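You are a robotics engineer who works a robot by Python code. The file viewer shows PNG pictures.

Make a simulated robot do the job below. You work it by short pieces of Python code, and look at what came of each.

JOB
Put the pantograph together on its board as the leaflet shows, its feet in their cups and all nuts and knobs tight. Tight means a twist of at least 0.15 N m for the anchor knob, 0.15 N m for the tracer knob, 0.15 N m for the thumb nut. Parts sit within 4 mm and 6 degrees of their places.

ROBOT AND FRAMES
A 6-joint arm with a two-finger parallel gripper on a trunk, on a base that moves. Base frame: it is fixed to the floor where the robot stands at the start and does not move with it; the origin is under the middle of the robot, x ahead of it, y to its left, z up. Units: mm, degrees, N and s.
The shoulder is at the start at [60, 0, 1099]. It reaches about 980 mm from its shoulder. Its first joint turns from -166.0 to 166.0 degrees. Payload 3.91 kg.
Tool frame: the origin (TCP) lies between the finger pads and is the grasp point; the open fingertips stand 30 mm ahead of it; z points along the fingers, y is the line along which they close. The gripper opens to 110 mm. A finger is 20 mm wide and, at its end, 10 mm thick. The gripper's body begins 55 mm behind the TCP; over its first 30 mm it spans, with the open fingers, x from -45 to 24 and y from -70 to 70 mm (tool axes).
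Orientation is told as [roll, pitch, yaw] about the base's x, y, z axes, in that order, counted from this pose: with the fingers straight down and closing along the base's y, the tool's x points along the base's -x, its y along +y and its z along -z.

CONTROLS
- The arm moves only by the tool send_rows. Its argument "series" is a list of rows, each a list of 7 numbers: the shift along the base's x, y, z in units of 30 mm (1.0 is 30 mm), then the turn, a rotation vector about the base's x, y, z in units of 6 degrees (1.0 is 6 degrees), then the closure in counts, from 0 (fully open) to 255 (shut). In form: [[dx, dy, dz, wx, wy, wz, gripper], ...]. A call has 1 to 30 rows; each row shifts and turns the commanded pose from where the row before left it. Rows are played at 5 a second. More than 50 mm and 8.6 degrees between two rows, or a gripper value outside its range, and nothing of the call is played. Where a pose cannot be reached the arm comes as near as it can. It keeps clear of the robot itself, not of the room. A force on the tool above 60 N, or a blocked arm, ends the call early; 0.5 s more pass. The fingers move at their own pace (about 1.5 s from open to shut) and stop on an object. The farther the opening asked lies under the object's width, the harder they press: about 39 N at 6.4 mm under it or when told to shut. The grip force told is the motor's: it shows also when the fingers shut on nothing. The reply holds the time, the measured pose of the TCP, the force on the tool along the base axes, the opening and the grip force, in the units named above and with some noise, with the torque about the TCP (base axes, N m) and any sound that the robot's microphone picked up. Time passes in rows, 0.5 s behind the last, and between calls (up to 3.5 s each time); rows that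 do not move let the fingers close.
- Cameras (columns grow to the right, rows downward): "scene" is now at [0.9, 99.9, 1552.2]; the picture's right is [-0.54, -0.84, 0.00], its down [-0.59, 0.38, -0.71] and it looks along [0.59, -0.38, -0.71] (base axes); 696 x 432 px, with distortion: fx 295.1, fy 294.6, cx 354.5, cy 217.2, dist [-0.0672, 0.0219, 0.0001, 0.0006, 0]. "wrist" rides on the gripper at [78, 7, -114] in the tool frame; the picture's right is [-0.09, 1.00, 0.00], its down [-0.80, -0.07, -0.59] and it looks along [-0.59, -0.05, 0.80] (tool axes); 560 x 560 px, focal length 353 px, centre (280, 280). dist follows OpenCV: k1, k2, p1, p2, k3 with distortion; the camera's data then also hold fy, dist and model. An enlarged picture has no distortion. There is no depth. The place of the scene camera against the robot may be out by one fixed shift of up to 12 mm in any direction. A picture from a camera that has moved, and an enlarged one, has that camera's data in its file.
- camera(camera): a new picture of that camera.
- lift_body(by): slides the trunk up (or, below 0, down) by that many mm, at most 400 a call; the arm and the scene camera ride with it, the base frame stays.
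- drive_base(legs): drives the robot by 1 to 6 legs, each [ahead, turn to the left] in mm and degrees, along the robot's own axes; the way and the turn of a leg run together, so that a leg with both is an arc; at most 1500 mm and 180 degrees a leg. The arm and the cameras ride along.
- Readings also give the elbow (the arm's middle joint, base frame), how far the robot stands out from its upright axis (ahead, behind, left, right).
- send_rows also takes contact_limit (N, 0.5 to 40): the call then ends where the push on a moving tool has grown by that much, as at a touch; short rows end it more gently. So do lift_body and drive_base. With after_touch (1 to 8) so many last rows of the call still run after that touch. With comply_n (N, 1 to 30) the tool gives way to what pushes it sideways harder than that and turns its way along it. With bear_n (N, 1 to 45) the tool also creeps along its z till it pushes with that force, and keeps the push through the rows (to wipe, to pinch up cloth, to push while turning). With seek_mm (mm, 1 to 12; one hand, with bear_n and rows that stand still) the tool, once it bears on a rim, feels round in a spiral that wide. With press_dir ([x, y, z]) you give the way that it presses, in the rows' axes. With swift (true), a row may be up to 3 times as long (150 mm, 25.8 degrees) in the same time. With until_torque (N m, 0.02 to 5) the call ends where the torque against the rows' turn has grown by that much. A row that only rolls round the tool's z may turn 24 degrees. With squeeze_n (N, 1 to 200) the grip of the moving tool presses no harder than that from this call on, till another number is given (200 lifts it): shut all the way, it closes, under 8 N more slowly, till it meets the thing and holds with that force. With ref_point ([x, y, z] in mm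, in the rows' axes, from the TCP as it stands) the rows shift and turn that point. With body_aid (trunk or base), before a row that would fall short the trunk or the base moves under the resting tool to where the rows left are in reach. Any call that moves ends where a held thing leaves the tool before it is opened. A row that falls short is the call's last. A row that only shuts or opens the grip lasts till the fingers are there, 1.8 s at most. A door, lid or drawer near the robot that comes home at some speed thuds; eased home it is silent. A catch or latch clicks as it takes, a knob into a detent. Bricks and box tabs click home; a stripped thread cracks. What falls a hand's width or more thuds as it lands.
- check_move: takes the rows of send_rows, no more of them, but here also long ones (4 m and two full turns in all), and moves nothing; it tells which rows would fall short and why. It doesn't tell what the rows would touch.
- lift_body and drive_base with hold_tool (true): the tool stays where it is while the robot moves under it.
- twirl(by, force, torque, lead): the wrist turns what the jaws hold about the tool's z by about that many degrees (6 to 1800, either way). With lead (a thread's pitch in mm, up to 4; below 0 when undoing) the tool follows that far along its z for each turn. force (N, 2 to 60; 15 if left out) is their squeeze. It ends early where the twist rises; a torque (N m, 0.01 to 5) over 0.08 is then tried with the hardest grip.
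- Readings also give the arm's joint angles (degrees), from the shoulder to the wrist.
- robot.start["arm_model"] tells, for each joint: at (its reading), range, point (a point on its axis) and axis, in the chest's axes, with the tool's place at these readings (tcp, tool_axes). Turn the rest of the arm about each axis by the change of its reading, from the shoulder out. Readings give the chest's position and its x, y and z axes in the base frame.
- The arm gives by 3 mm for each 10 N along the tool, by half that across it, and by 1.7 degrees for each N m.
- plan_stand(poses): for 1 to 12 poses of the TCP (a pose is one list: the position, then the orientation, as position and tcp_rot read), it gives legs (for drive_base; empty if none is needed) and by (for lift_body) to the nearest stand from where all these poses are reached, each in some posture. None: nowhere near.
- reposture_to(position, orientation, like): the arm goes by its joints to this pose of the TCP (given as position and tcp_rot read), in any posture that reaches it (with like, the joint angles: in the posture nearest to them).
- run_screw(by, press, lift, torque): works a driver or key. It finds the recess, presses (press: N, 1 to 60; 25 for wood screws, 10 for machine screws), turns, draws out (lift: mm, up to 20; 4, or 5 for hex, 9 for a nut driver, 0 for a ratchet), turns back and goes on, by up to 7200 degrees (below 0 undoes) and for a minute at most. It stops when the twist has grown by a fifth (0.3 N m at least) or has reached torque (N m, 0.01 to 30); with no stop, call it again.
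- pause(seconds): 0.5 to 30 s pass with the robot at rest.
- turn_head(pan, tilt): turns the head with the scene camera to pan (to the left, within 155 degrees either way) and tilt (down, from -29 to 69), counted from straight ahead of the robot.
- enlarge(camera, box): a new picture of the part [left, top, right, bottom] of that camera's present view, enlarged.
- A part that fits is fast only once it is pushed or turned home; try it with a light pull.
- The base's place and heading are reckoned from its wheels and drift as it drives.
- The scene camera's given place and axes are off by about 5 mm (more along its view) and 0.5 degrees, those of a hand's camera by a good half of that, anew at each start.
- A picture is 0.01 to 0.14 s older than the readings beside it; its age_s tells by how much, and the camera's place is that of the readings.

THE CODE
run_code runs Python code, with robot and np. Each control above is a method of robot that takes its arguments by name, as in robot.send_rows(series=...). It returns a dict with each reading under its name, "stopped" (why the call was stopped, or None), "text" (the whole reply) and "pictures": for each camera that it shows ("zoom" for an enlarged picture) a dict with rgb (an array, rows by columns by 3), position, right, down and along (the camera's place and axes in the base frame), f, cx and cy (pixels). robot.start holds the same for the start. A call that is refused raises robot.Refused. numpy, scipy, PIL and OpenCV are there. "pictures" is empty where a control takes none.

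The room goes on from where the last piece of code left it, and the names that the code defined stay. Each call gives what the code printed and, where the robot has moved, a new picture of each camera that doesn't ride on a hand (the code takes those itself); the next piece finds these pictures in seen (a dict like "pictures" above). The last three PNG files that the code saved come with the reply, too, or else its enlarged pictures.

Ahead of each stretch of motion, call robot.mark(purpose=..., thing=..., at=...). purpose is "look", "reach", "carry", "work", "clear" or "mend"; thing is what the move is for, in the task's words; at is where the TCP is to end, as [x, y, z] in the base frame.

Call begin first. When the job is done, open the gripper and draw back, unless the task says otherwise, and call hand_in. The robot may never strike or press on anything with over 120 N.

Request:
begin()

```text
The code runs in /workdir/runs/start0.
clock: 0.0
position: [270.5, -386.2, 1110.5]
tcp_rot: [0.1, 0.0, 0.0]
wrist_force: [0.5, -0.5, -0.7]
moment: [0.0, 0.01, 0.0]
width: 109.9
grasp_force: 0.0
joint angles: [61.4, 10.3, 0.0, 112.9, 0.0, 56.8, -61.4]
elbow: [112.0, -96.1, 1485.5]
trunk travel left (down, up): [-524.0, 86.0]
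robot x, y, heading: [2.3, 0.6, -0.1]
stands out: [324.0, 260.0, 263.0, 456.0]
chest position: [-0.5, 1.3, 1097.9]
chest axes: [[1.0, 0.0001, 0.0], [-0.0001, 1.0, 0.0], [0.0, 0.0, 1.0]]
head pan, tilt: [-32.9, 45.1]
at 0 s; pictures: scene
```

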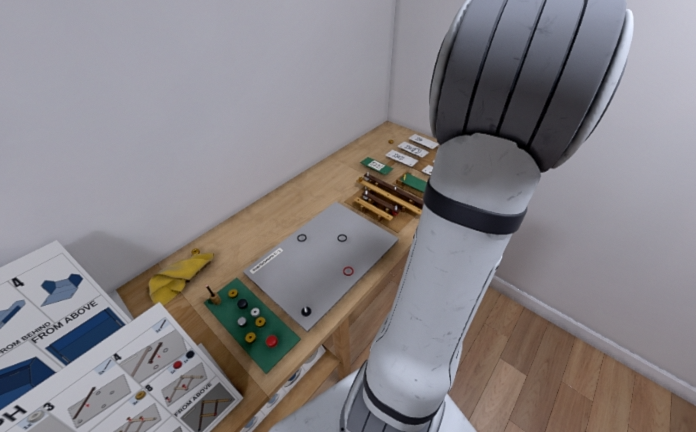

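```python
from PIL import Image
import json
print(robot.start.keys())
print(robot.start['arm_model'])
def save(p,name,s=1):
    im=Image.fromarray(p['rgb'])
    if s!=1: im=im.resize((int(im.width*s),int(im.height*s)),Image.LANCZOS)
    im.save(name)
r=robot.enlarge(camera='scene',box=[0,230,250,432]); p=r['pictures']['zoom']; print(p['rgb'].shape, {k:v for k,v in p.items() if k!='rgb'}); save(p,'a.png')
r=robot.enlarge(camera='scene',box=[190,190,410,380]); save(r['pictures']['zoom'],'b.png')
r=robot.enlarge(camera='scene',box=[330,120,450,230]); save(r['pictures']['zoom'],'c.png')
```

```text
dict_keys(['stopped', 'text', 'clock', 'position', 'tcp_rot', 'wrist_force', 'moment', 'width', 'grasp_force', 'joint angles', 'elbow', 'trunk travel left (down, up)', 'robot x, y, heading', 'stands out', 'chest position', 'chest axes', 'head pan, tilt', 'pictures', 'arm_model'])
{'at': [61.41, 10.33, 0.0, 112.88, -0.01, 56.79, -61.4], 'range': [[-164.0, 164.0], [-84.0, 118.0], [0.0, 0.0], [2.0, 147.0], [-164.0, 164.0], [-115.0, 115.0], [-172.0, 172.0]], 'point': [[60.0, 0.0, -159.8], [60.0, 0.0, 0.2], [70.3, -18.9, 118.2], [112.1, -95.6, 386.9], [169.4, -200.8, 353.7], [270.1, -385.6, 215.9], [270.1, -385.6, 145.9]], 'axis': [[0.0, 0.0, -1.0], [0.8781, 0.4786, 0.0], [0.0, 0.0, 0.0], [0.8781, 0.4786, 0.0], [0.4004, -0.7346, -0.5477], [0.878, 0.4786, -0.0001], [-0.0001, -0.0001, -1.0]], 'slides': [False, False, False, False, False, False, False], 'tcp': [270.1, -385.6, 10.9], 'tool_axes': [[-1.0, 0.0001, 0.0001], [0.0001, 1.0, -0.0001], [-0.0001, -0.0001, -1.0]]}
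(434, 696, 3) {'position': array([9.0000e-01, 9.9900e+01, 1.5522e+03]), 'right': array([-0.5433, -0.8395,  0.    ]), 'down': array([-0.5944,  0.3847, -0.7062]), 'along': array([ 0.5929, -0.3837, -0.708 ]), 'f': 599.5, 'cx': 766.6, 'cy': -26.3, 'age_s': 0.028}
at 0 s; pictures: a.png, b.png, c.png
```

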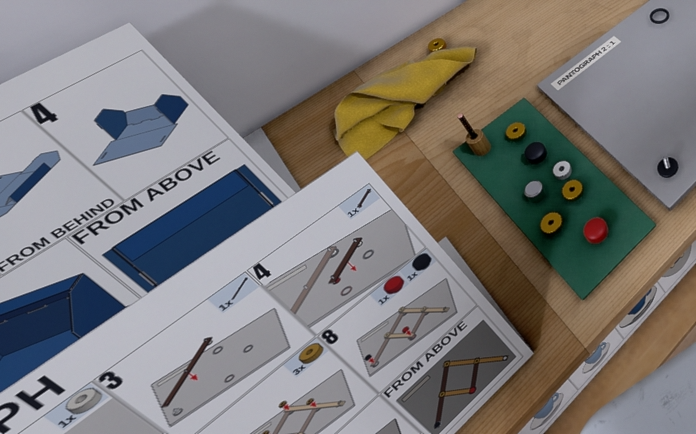

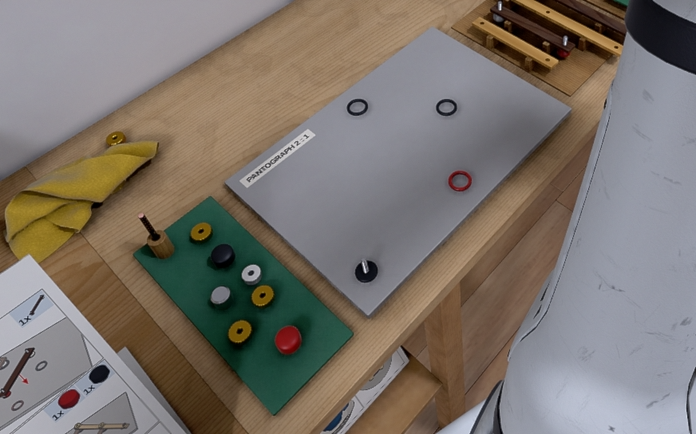

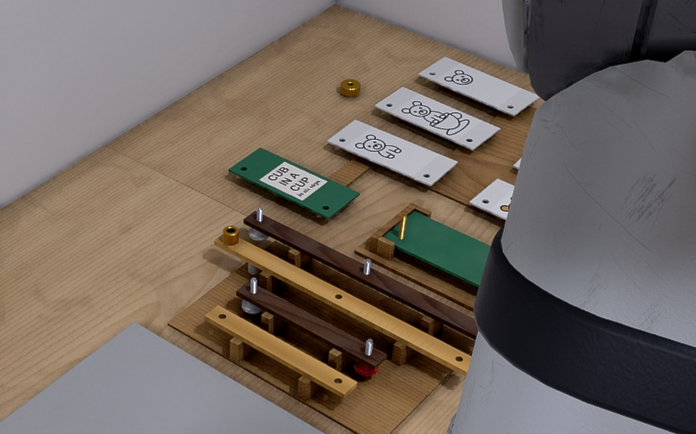

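```python
robot.mark(purpose='look',thing='leaflet',at=robot.start['position'])
r=robot.turn_head(pan=35,tilt=50); print(r['text'])
```

```text
clock: 1.8
position: [270.5, -386.2, 1110.5]
tcp_rot: [0.1, 0.0, 0.0]
wrist_force: [0.5, 0.3, -0.1]
moment: [0.01, 0.0, -0.04]
width: 109.9
grasp_force: 0.0
joint angles: [61.4, 10.3, 0.0, 112.9, 0.0, 56.8, -61.4]
elbow: [112.0, -96.1, 1485.5]
trunk travel left (down, up): [-524.0, 86.0]
robot x, y, heading: [2.3, 0.6, -0.1]
stands out: [324.0, 260.0, 279.0, 456.0]
chest position: [-0.5, 1.3, 1097.9]
chest axes: [[1.0, 0.0001, 0.0], [-0.0001, 1.0, 0.0], [0.0, 0.0, 1.0]]
head pan, tilt: [35.1, 50.1]
at 2 s; pictures: scene
```

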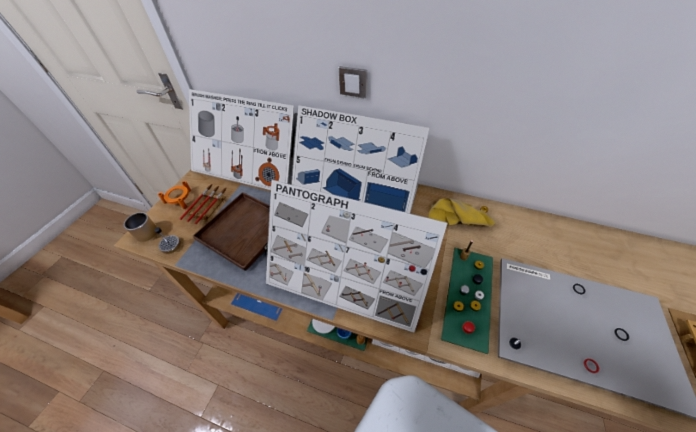

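```python
def zoom(box,name,cam='scene',s=1):
    r=robot.enlarge(camera=cam,box=box); p=r['pictures']['zoom']; save(p,name,s); return p
L0=zoom([255,170,455,340],'a.png',s=2)
L1=zoom([265,190,365,260],'b.png',s=2)
L2=zoom([345,205,450,275],'c.png',s=2)
```

```text
at 2 s; pictures: a.png, b.png, c.png
```

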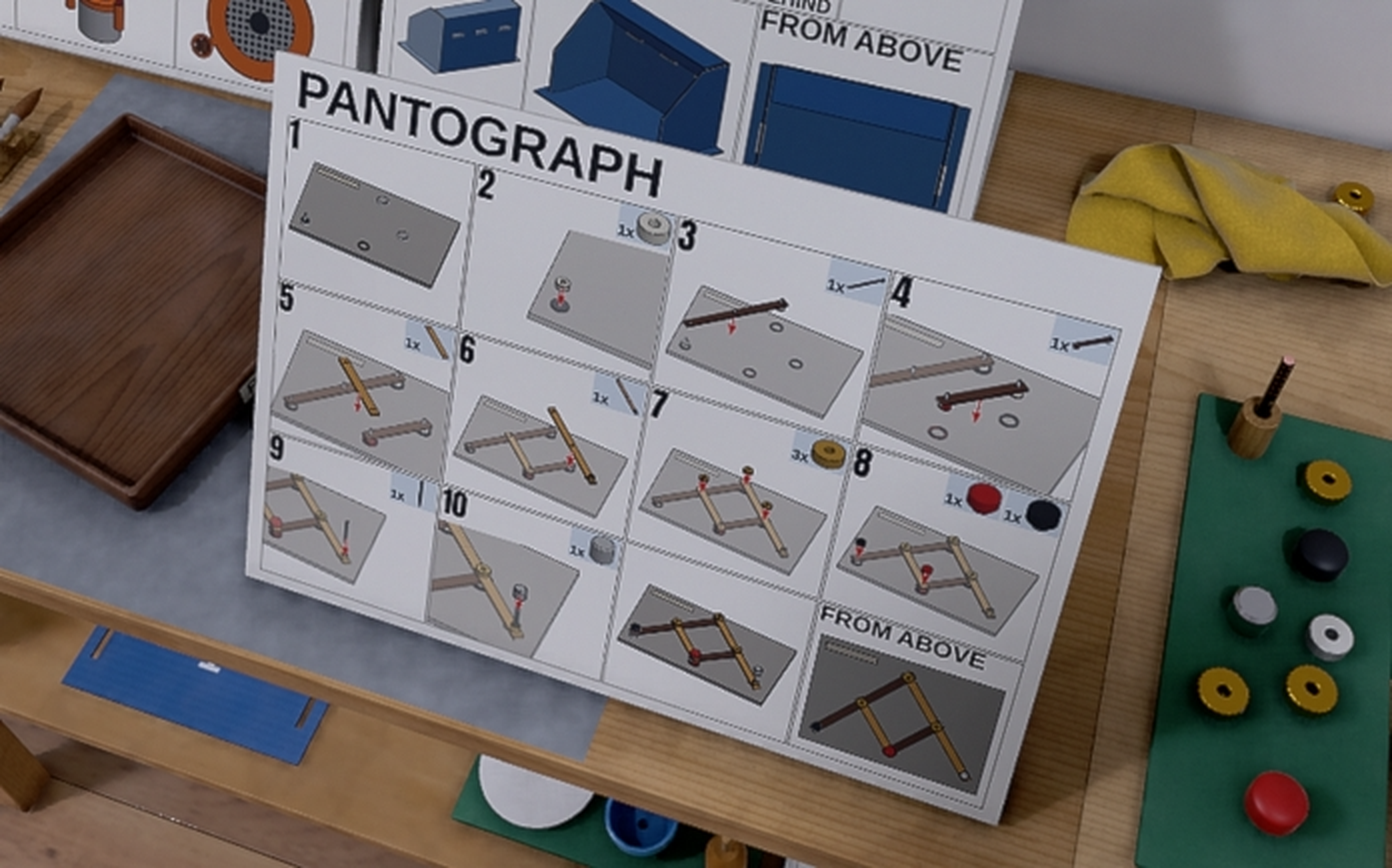

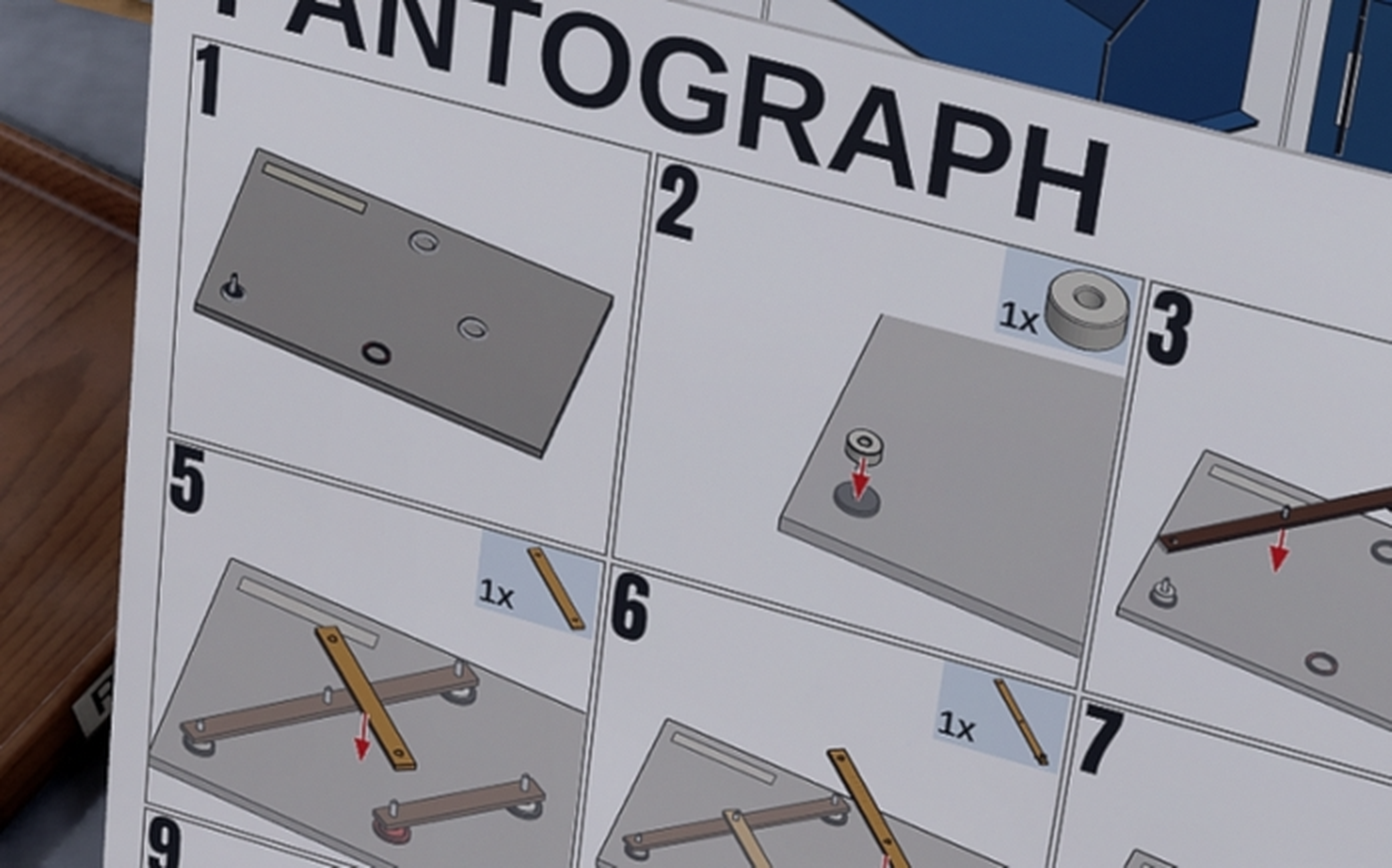

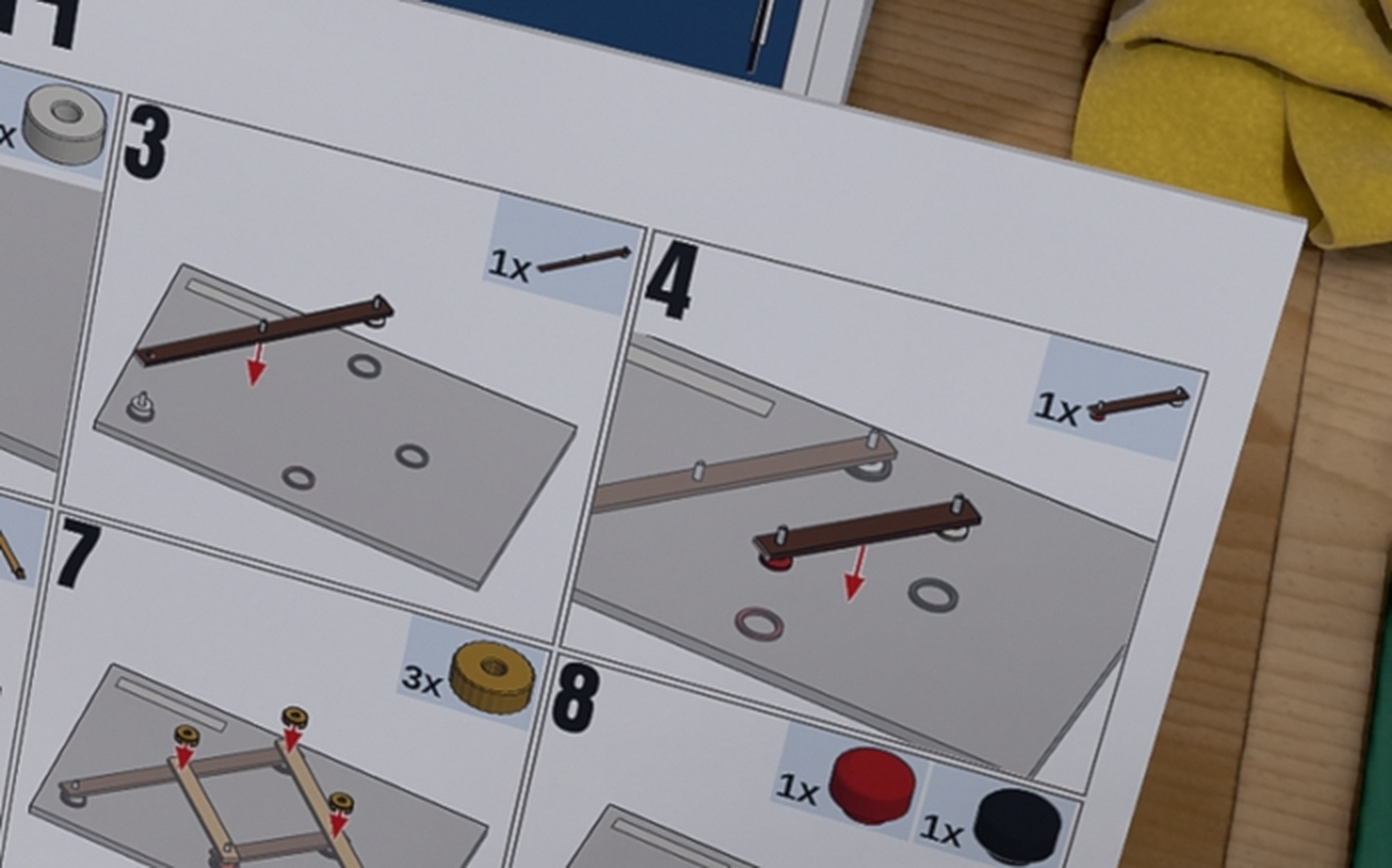

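```python
L3=zoom([265,225,350,305],'a.png',s=2)
L4=zoom([340,245,435,300],'b.png',s=2)
L5=zoom([330,275,425,335],'c.png',s=2)
```

```text
at 2 s; pictures: a.png, b.png, c.png
```

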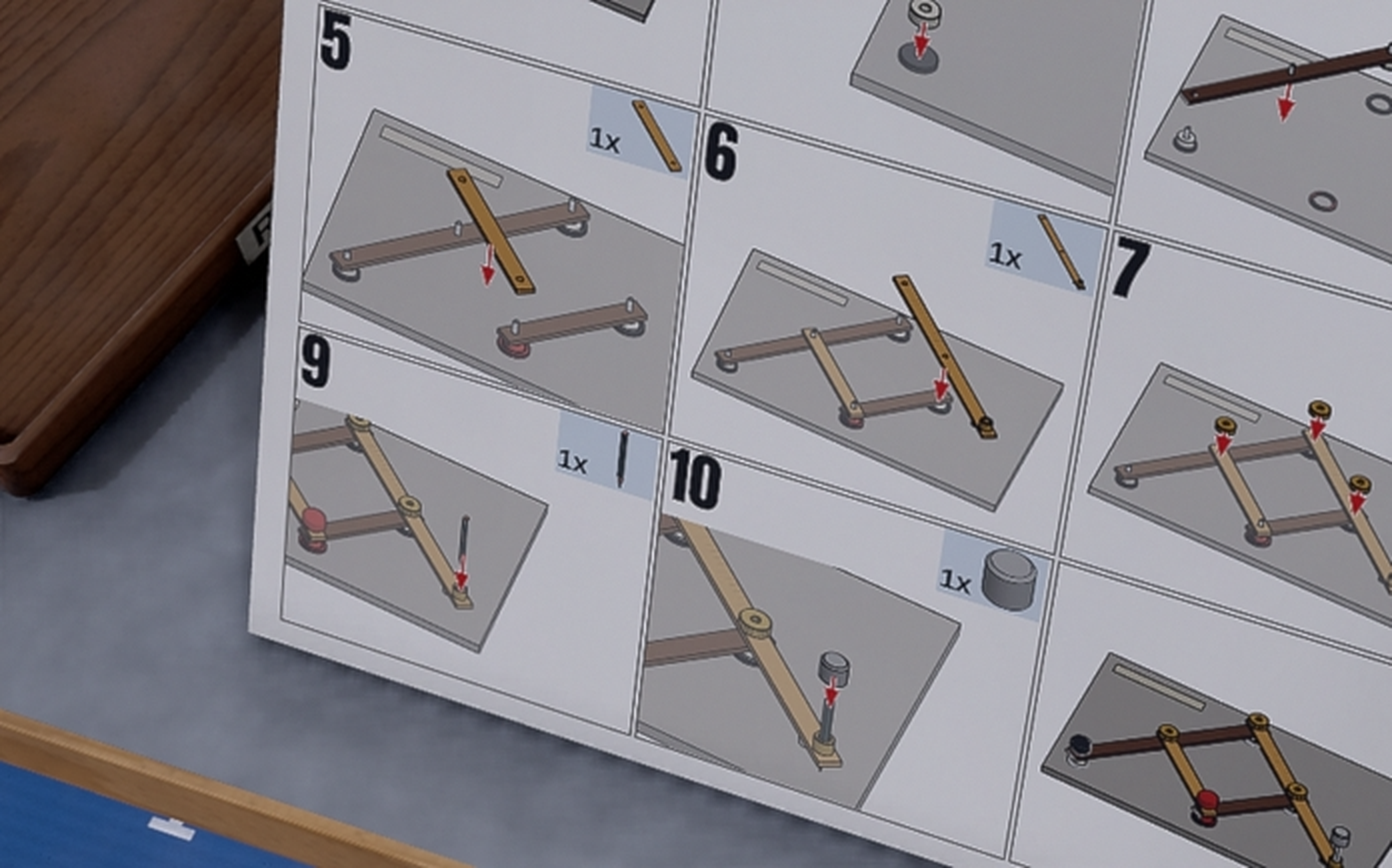

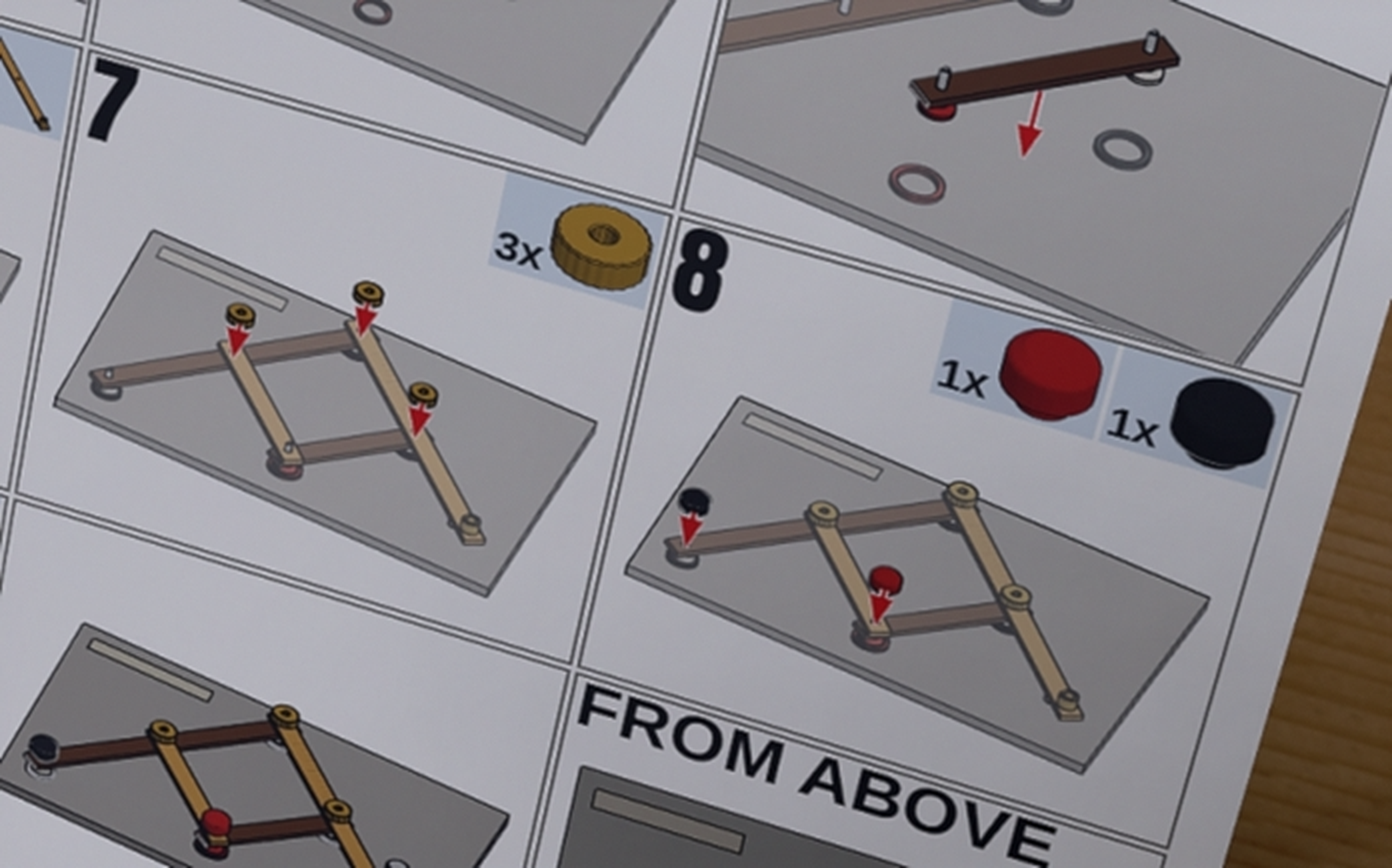

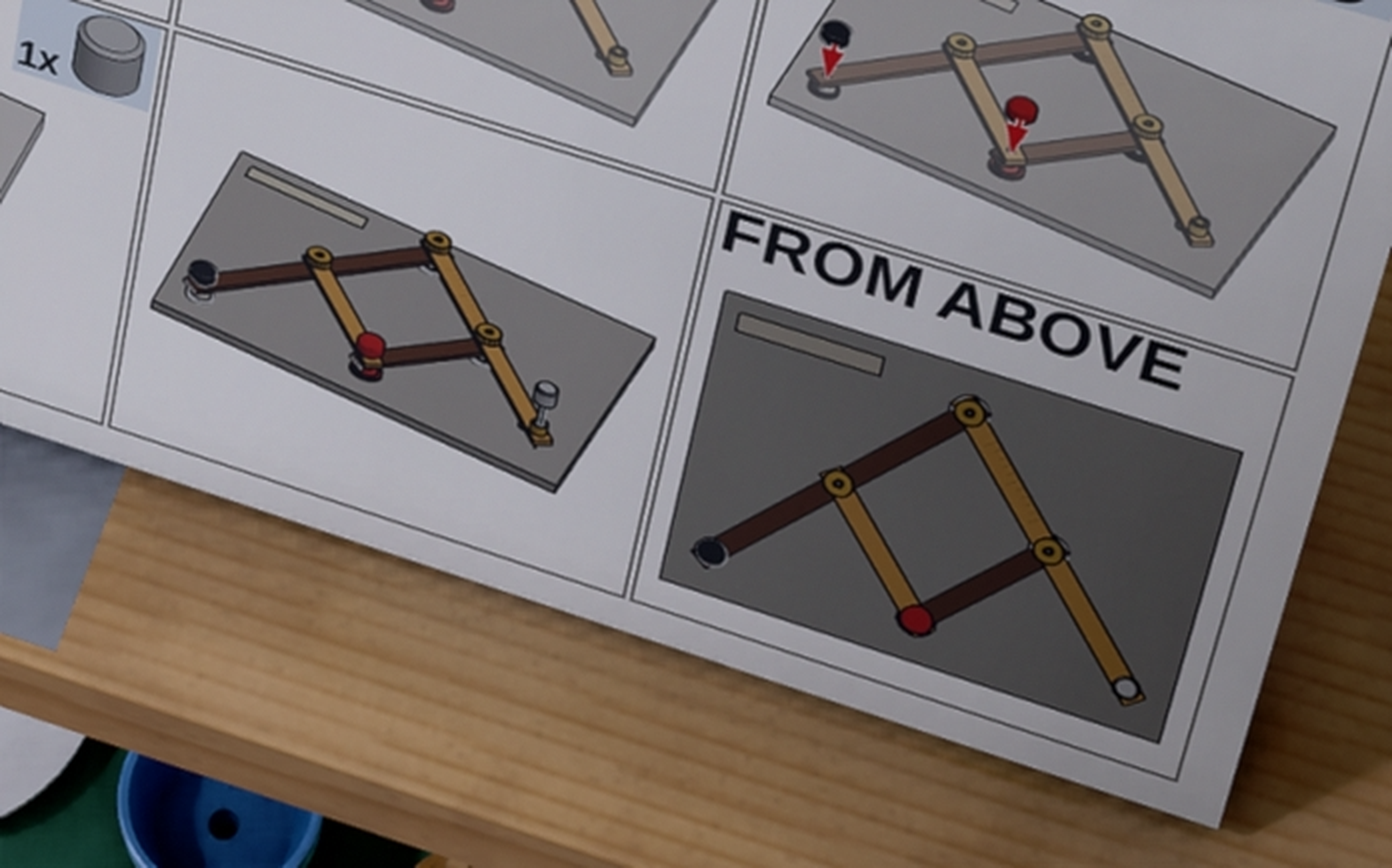

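```python
print({k:v for k,v in seen['scene'].items() if k!='rgb'})
S1=seen['scene']
A1=zoom([430,235,530,355],'a.png',s=2)
A2=zoom([490,255,696,420],'b.png',s=2)
r=robot.camera(camera='wrist'); W0=r['pictures']['wrist']; save(W0,'c.png',2); print({k:v for k,v in W0.items() if k!='rgb'})
```

```text
{'position': array([  -5.4,  199.9, 1544.4]), 'right': array([ 0.5748, -0.8183,  0.    ]), 'down': array([-0.6276, -0.4408, -0.6418]), 'along': array([ 0.5252,  0.3689, -0.7669]), 'f': 295.1, 'cx': 354.5, 'cy': 217.2, 'fy': 294.6, 'dist': array([-0.0672,  0.0219,  0.0001,  0.0006,  0.    ]), 'model': 'radial', 'age_s': 0.051}
{'position': array([ 191.7, -378.8, 1224.7]), 'right': array([ 8.700e-02,  9.962e-01, -3.000e-04]), 'down': array([ 0.8016, -0.0698,  0.5938]), 'along': array([ 0.5915, -0.0519, -0.8046]), 'f': 353.3, 'cx': 280.0, 'cy': 280.0, 'age_s': 0.046}
at 2 s; pictures: a.png, b.png, c.png
```

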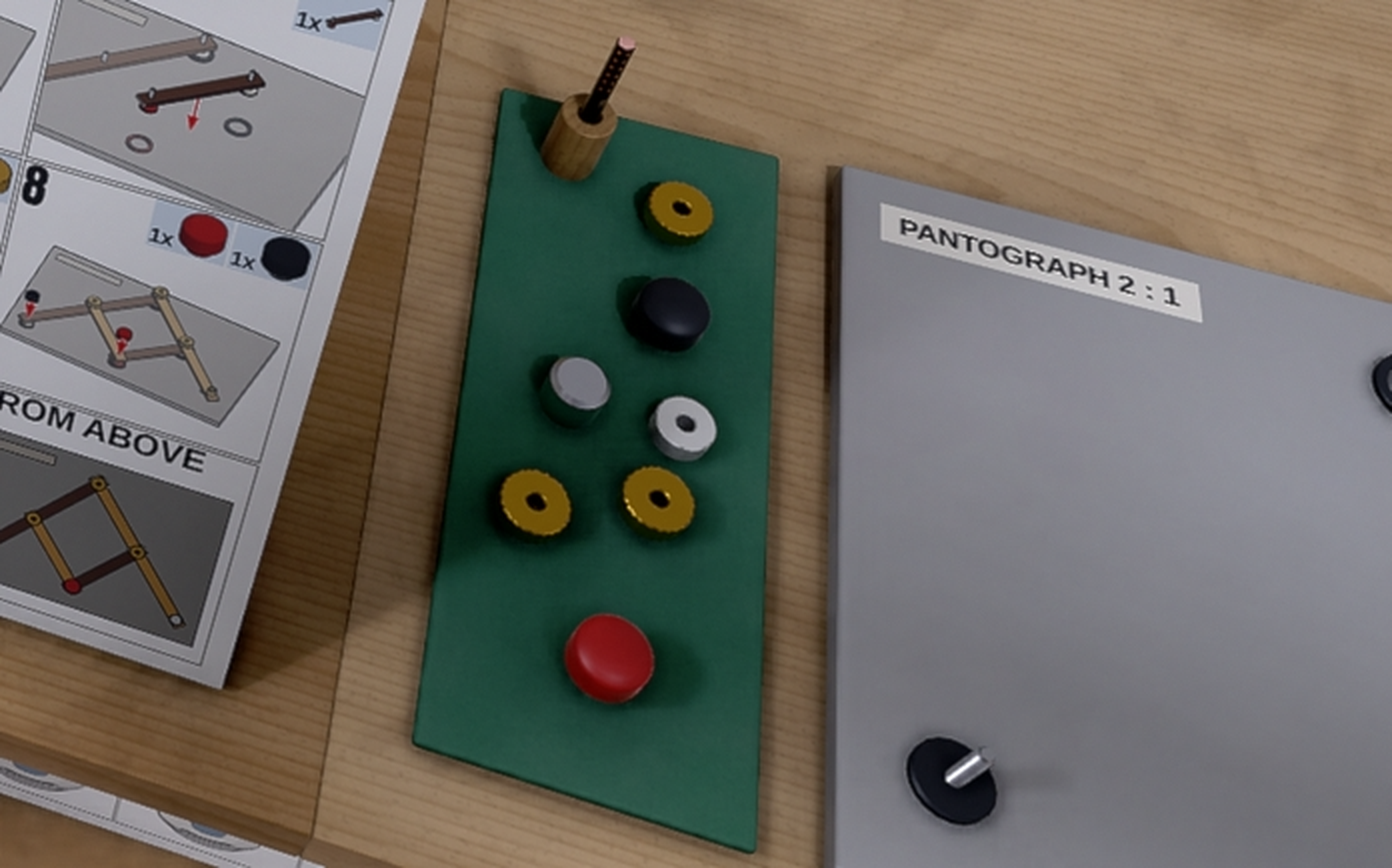

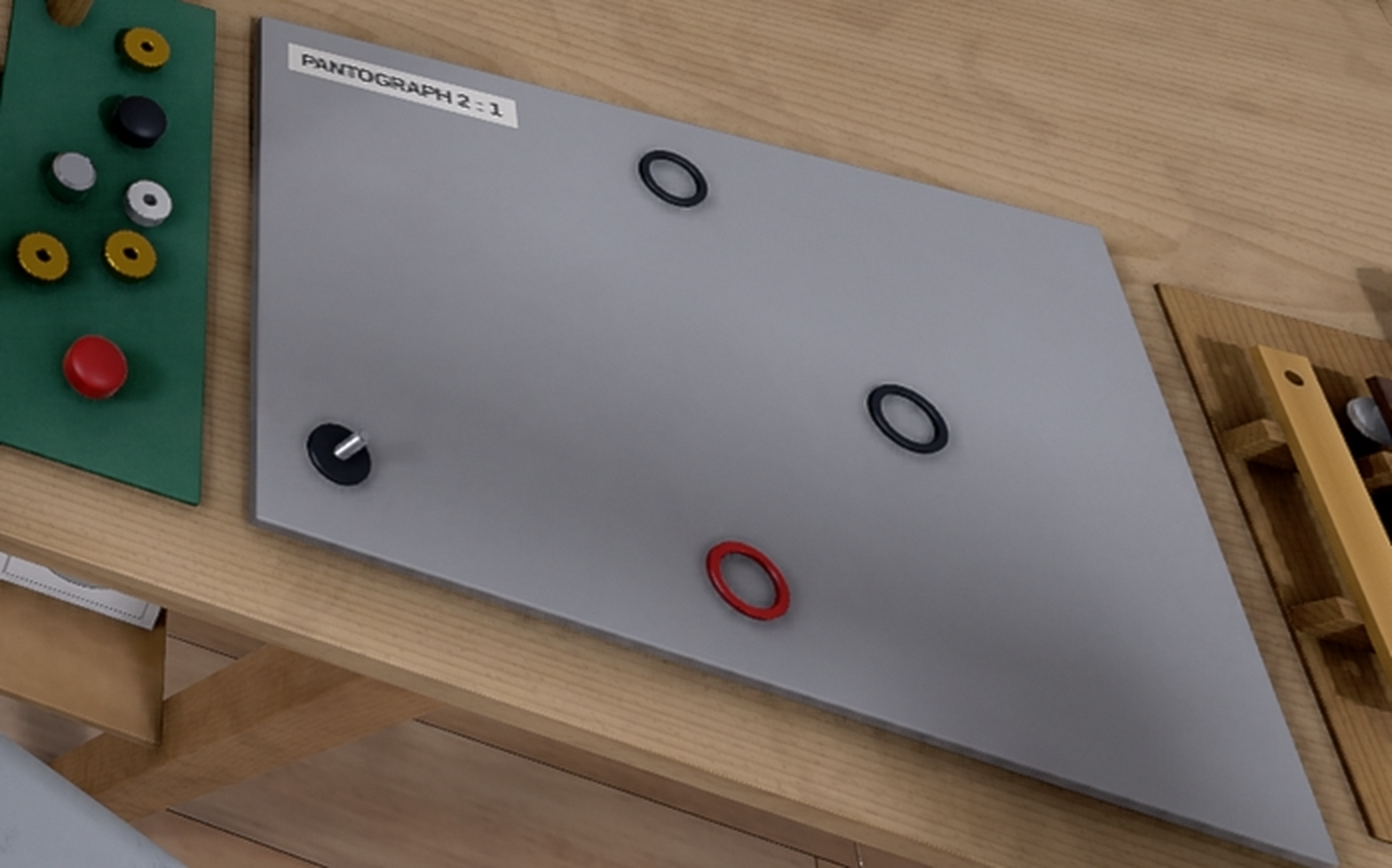

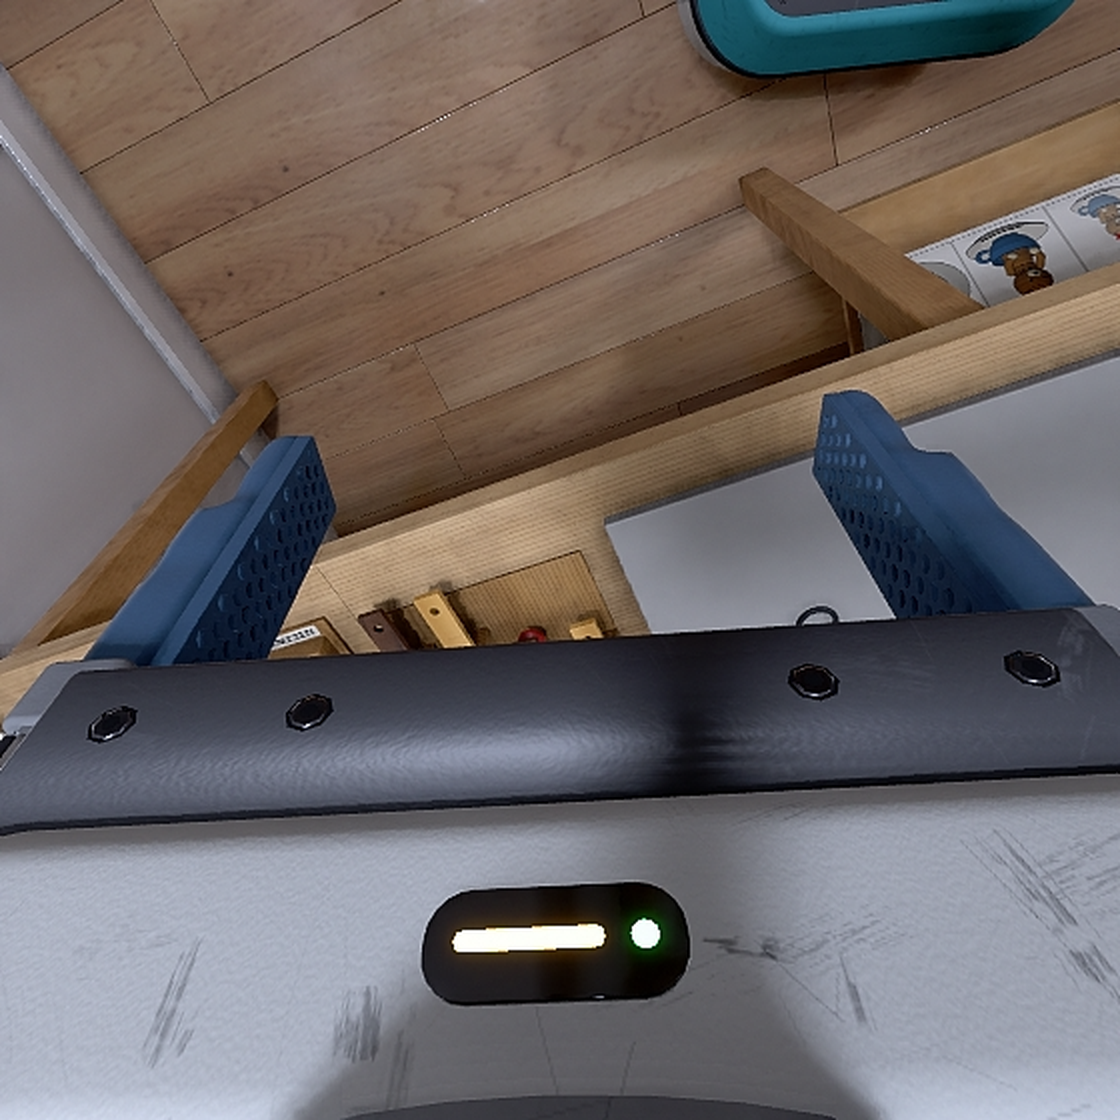

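```python
import cv2
from scipy.spatial.transform import Rotation as Rot
from scipy.optimize import least_squares
np.set_printoptions(precision=2,suppress=True,linewidth=160)
def ray(p,u,v,s=1):
    # u,v in pixels of the picture scaled by s (edge-origin coordinates)
    u=u/s; v=v/s
    x=(u-p['cx'])/p['f']; y=(v-p['cy'])/p.get('fy',p['f'])
    if 'dist' in p and p['dist'] is not None:
        K=np.array([[p['f'],0,p['cx']],[0,p['fy'],p['cy']],[0,0,1]])
        x,y=cv2.undistortPoints(np.array([[[u,v]]],float),K,np.array(p['dist']))[0,0]
    d=np.array(p['right'])*x+np.array(p['down'])*y+np.array(p['along'])
    return np.array(p['position'],float),d/np.linalg.norm(d)
def onz(p,u,v,z,s=1):
    o,d=ray(p,u,v,s); return o+d*(z-o[2])/d[2]
def tri(rays):
    A=np.zeros((3,3));b=np.zeros(3)
    for o,d in rays:
        M=np.eye(3)-np.outer(d,d);A+=M;b+=M@o
    X=np.linalg.solve(A,b)
    return X,[round(float(np.linalg.norm(np.cross(X-o,d))),2) for o,d in rays]
def proj(p,X,s=1):
    X=np.asarray(X,float)-np.array(p['position'])
    z=X@np.array(p['along']); x=X@np.array(p['right'])/z; y=X@np.array(p['down'])/z
    if 'dist' in p:
        k=p['dist'];r2=x*x+y*y;g=1+k[0]*r2+k[1]*r2*r2
        x,y=x*g+2*k[2]*x*y+k[3]*(r2+2*x*x),y*g+k[2]*(r2+2*y*y)+2*k[3]*x*y
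    return np.stack([(x*p['f']+p['cx'])*s,(y*p.get('fy',p['f'])+p['cy'])*s],-1)
S0=robot.start['pictures']['scene']
def old(box):
    q=robot.enlarge(camera='scene',box=box)['pictures']['zoom']
    print({k:v for k,v in q.items() if k!='rgb'})
    d={k:S0[k] for k in ['position','right','down','along']}; d.update({k:q[k] for k in ['f','cx','cy']}); return d
B0=old([190,190,410,380]); C0=old([330,120,450,230])
for n,a,b in [('anchor',(366,271),(338,454)),('red',(460,181),(748,580)),('r1',(357,107),(673,178)),('r2',(446,107),(908,418)),('c1',(225,182),(262,17)),('c2',(431,27),(1099,227)),('c4',(368,315),(257,518)),('spacer',(251,272),(150,200)),('nutfar',(201,231),(147,46))]:
    print(n,tri([ray(B0,*a),ray(A2,*b,s=2)]))
print(tri([ray(B0,571,109),ray(W0,606,523,2)]))
print(tri([ray(C0,459,359),ray(W0,434,610,2)]))
save(W0,'c.png',1)
```

```text
{'position': array([  -5.4,  199.9, 1544.4]), 'right': array([ 0.57, -0.82,  0.  ]), 'down': array([-0.63, -0.44, -0.64]), 'along': array([ 0.53,  0.37, -0.77]), 'f': 650.7, 'cx': 473.7, 'cy': 61.4, 'age_s': 0.051}
{'position': array([  -5.4,  199.9, 1544.4]), 'right': array([ 0.57, -0.82,  0.  ]), 'down': array([-0.63, -0.44, -0.64]), 'along': array([ 0.53,  0.37, -0.77]), 'f': 1148.4, 'cx': 207.6, 'cy': 383.9, 'age_s': 0.051}
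anchor (array([384.37,   5.96, 824.49]), [1.1, 1.1])
red (array([ 427.16, -153.06,  834.75]), [1.99, 1.99])
r1 (array([617.86, -95.33, 835.15]), [2.23, 2.23])
r2 (array([ 543.81, -202.32,  839.53]), [2.03, 2.03])
c1 (array([608.51, 107.62, 817.16]), [2.1, 2.1])
c2 (array([ 691.14, -263.34,  855.13]), [3.1, 3.1])
c4 (array([336.3 ,  27.55, 821.11]), [1.07, 1.07])
spacer (array([459.05, 121.95, 822.43]), [1.01, 1.01])
nutfar (array([544.69, 155.87, 826.48]), [1.83, 1.83])
(array([ 461.45, -370.41,  811.96]), [3.71, 3.71])
(array([ 506.99, -496.01,  838.73]), [3.88, 3.88])
at 2 s; pictures: c.png
```

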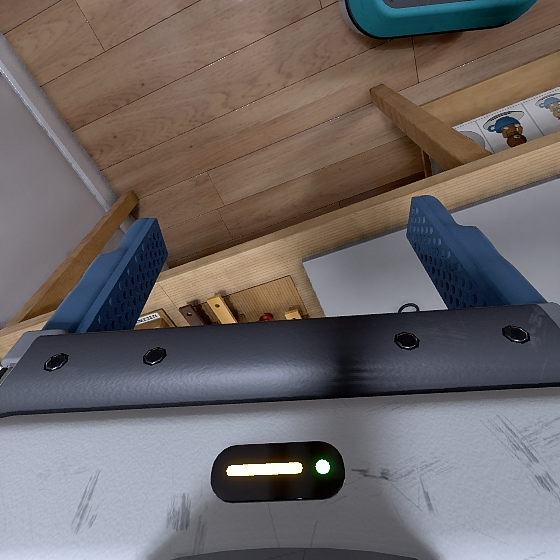

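```python
robot.mark(purpose='look',thing='board and parts',at=robot.start['position'])
r=robot.turn_head(pan=-18,tilt=50)
S2=robot.camera(camera='scene')['pictures']['scene']
print({k:v for k,v in S2.items() if k!='rgb'})
def zat(X,half,name=None,cam='scene',s=2,base=None):
    p=base or robot.camera(camera=cam)['pictures'][cam]
    u,v=proj(p,X)
    hv=half*(432/696 if cam=='scene' else 1)
    H,W=p['rgb'].shape[:2]
    u=min(max(u,half),W-half); v=min(max(v,hv),H-hv)
    q=robot.enlarge(camera=cam,box=[int(round(u-half)),int(round(v-hv)),int(round(u+half)),int(round(v+hv))])['pictures']['zoom']
    if name: save(q,name,s)
    return q
M1=zat([470,150,820],70,'a.png',base=S2)
M2=zat([500,-130,815],125,'b.png',base=S2)
M3=zat([630,-440,830],58,'c.png',base=S2)
```

```text
{'position': array([   6.1,  123.1, 1544.4]), 'right': array([-0.31, -0.95,  0.  ]), 'down': array([-0.73,  0.24, -0.64]), 'along': array([ 0.61, -0.2 , -0.77]), 'f': 295.1, 'cx': 354.5, 'cy': 217.2, 'fy': 294.6, 'dist': array([-0.07,  0.02,  0.  ,  0.  ,  0.  ]), 'model': 'radial', 'age_s': 0.038}
at 3 s; pictures: scene, a.png, b.png, c.png
```

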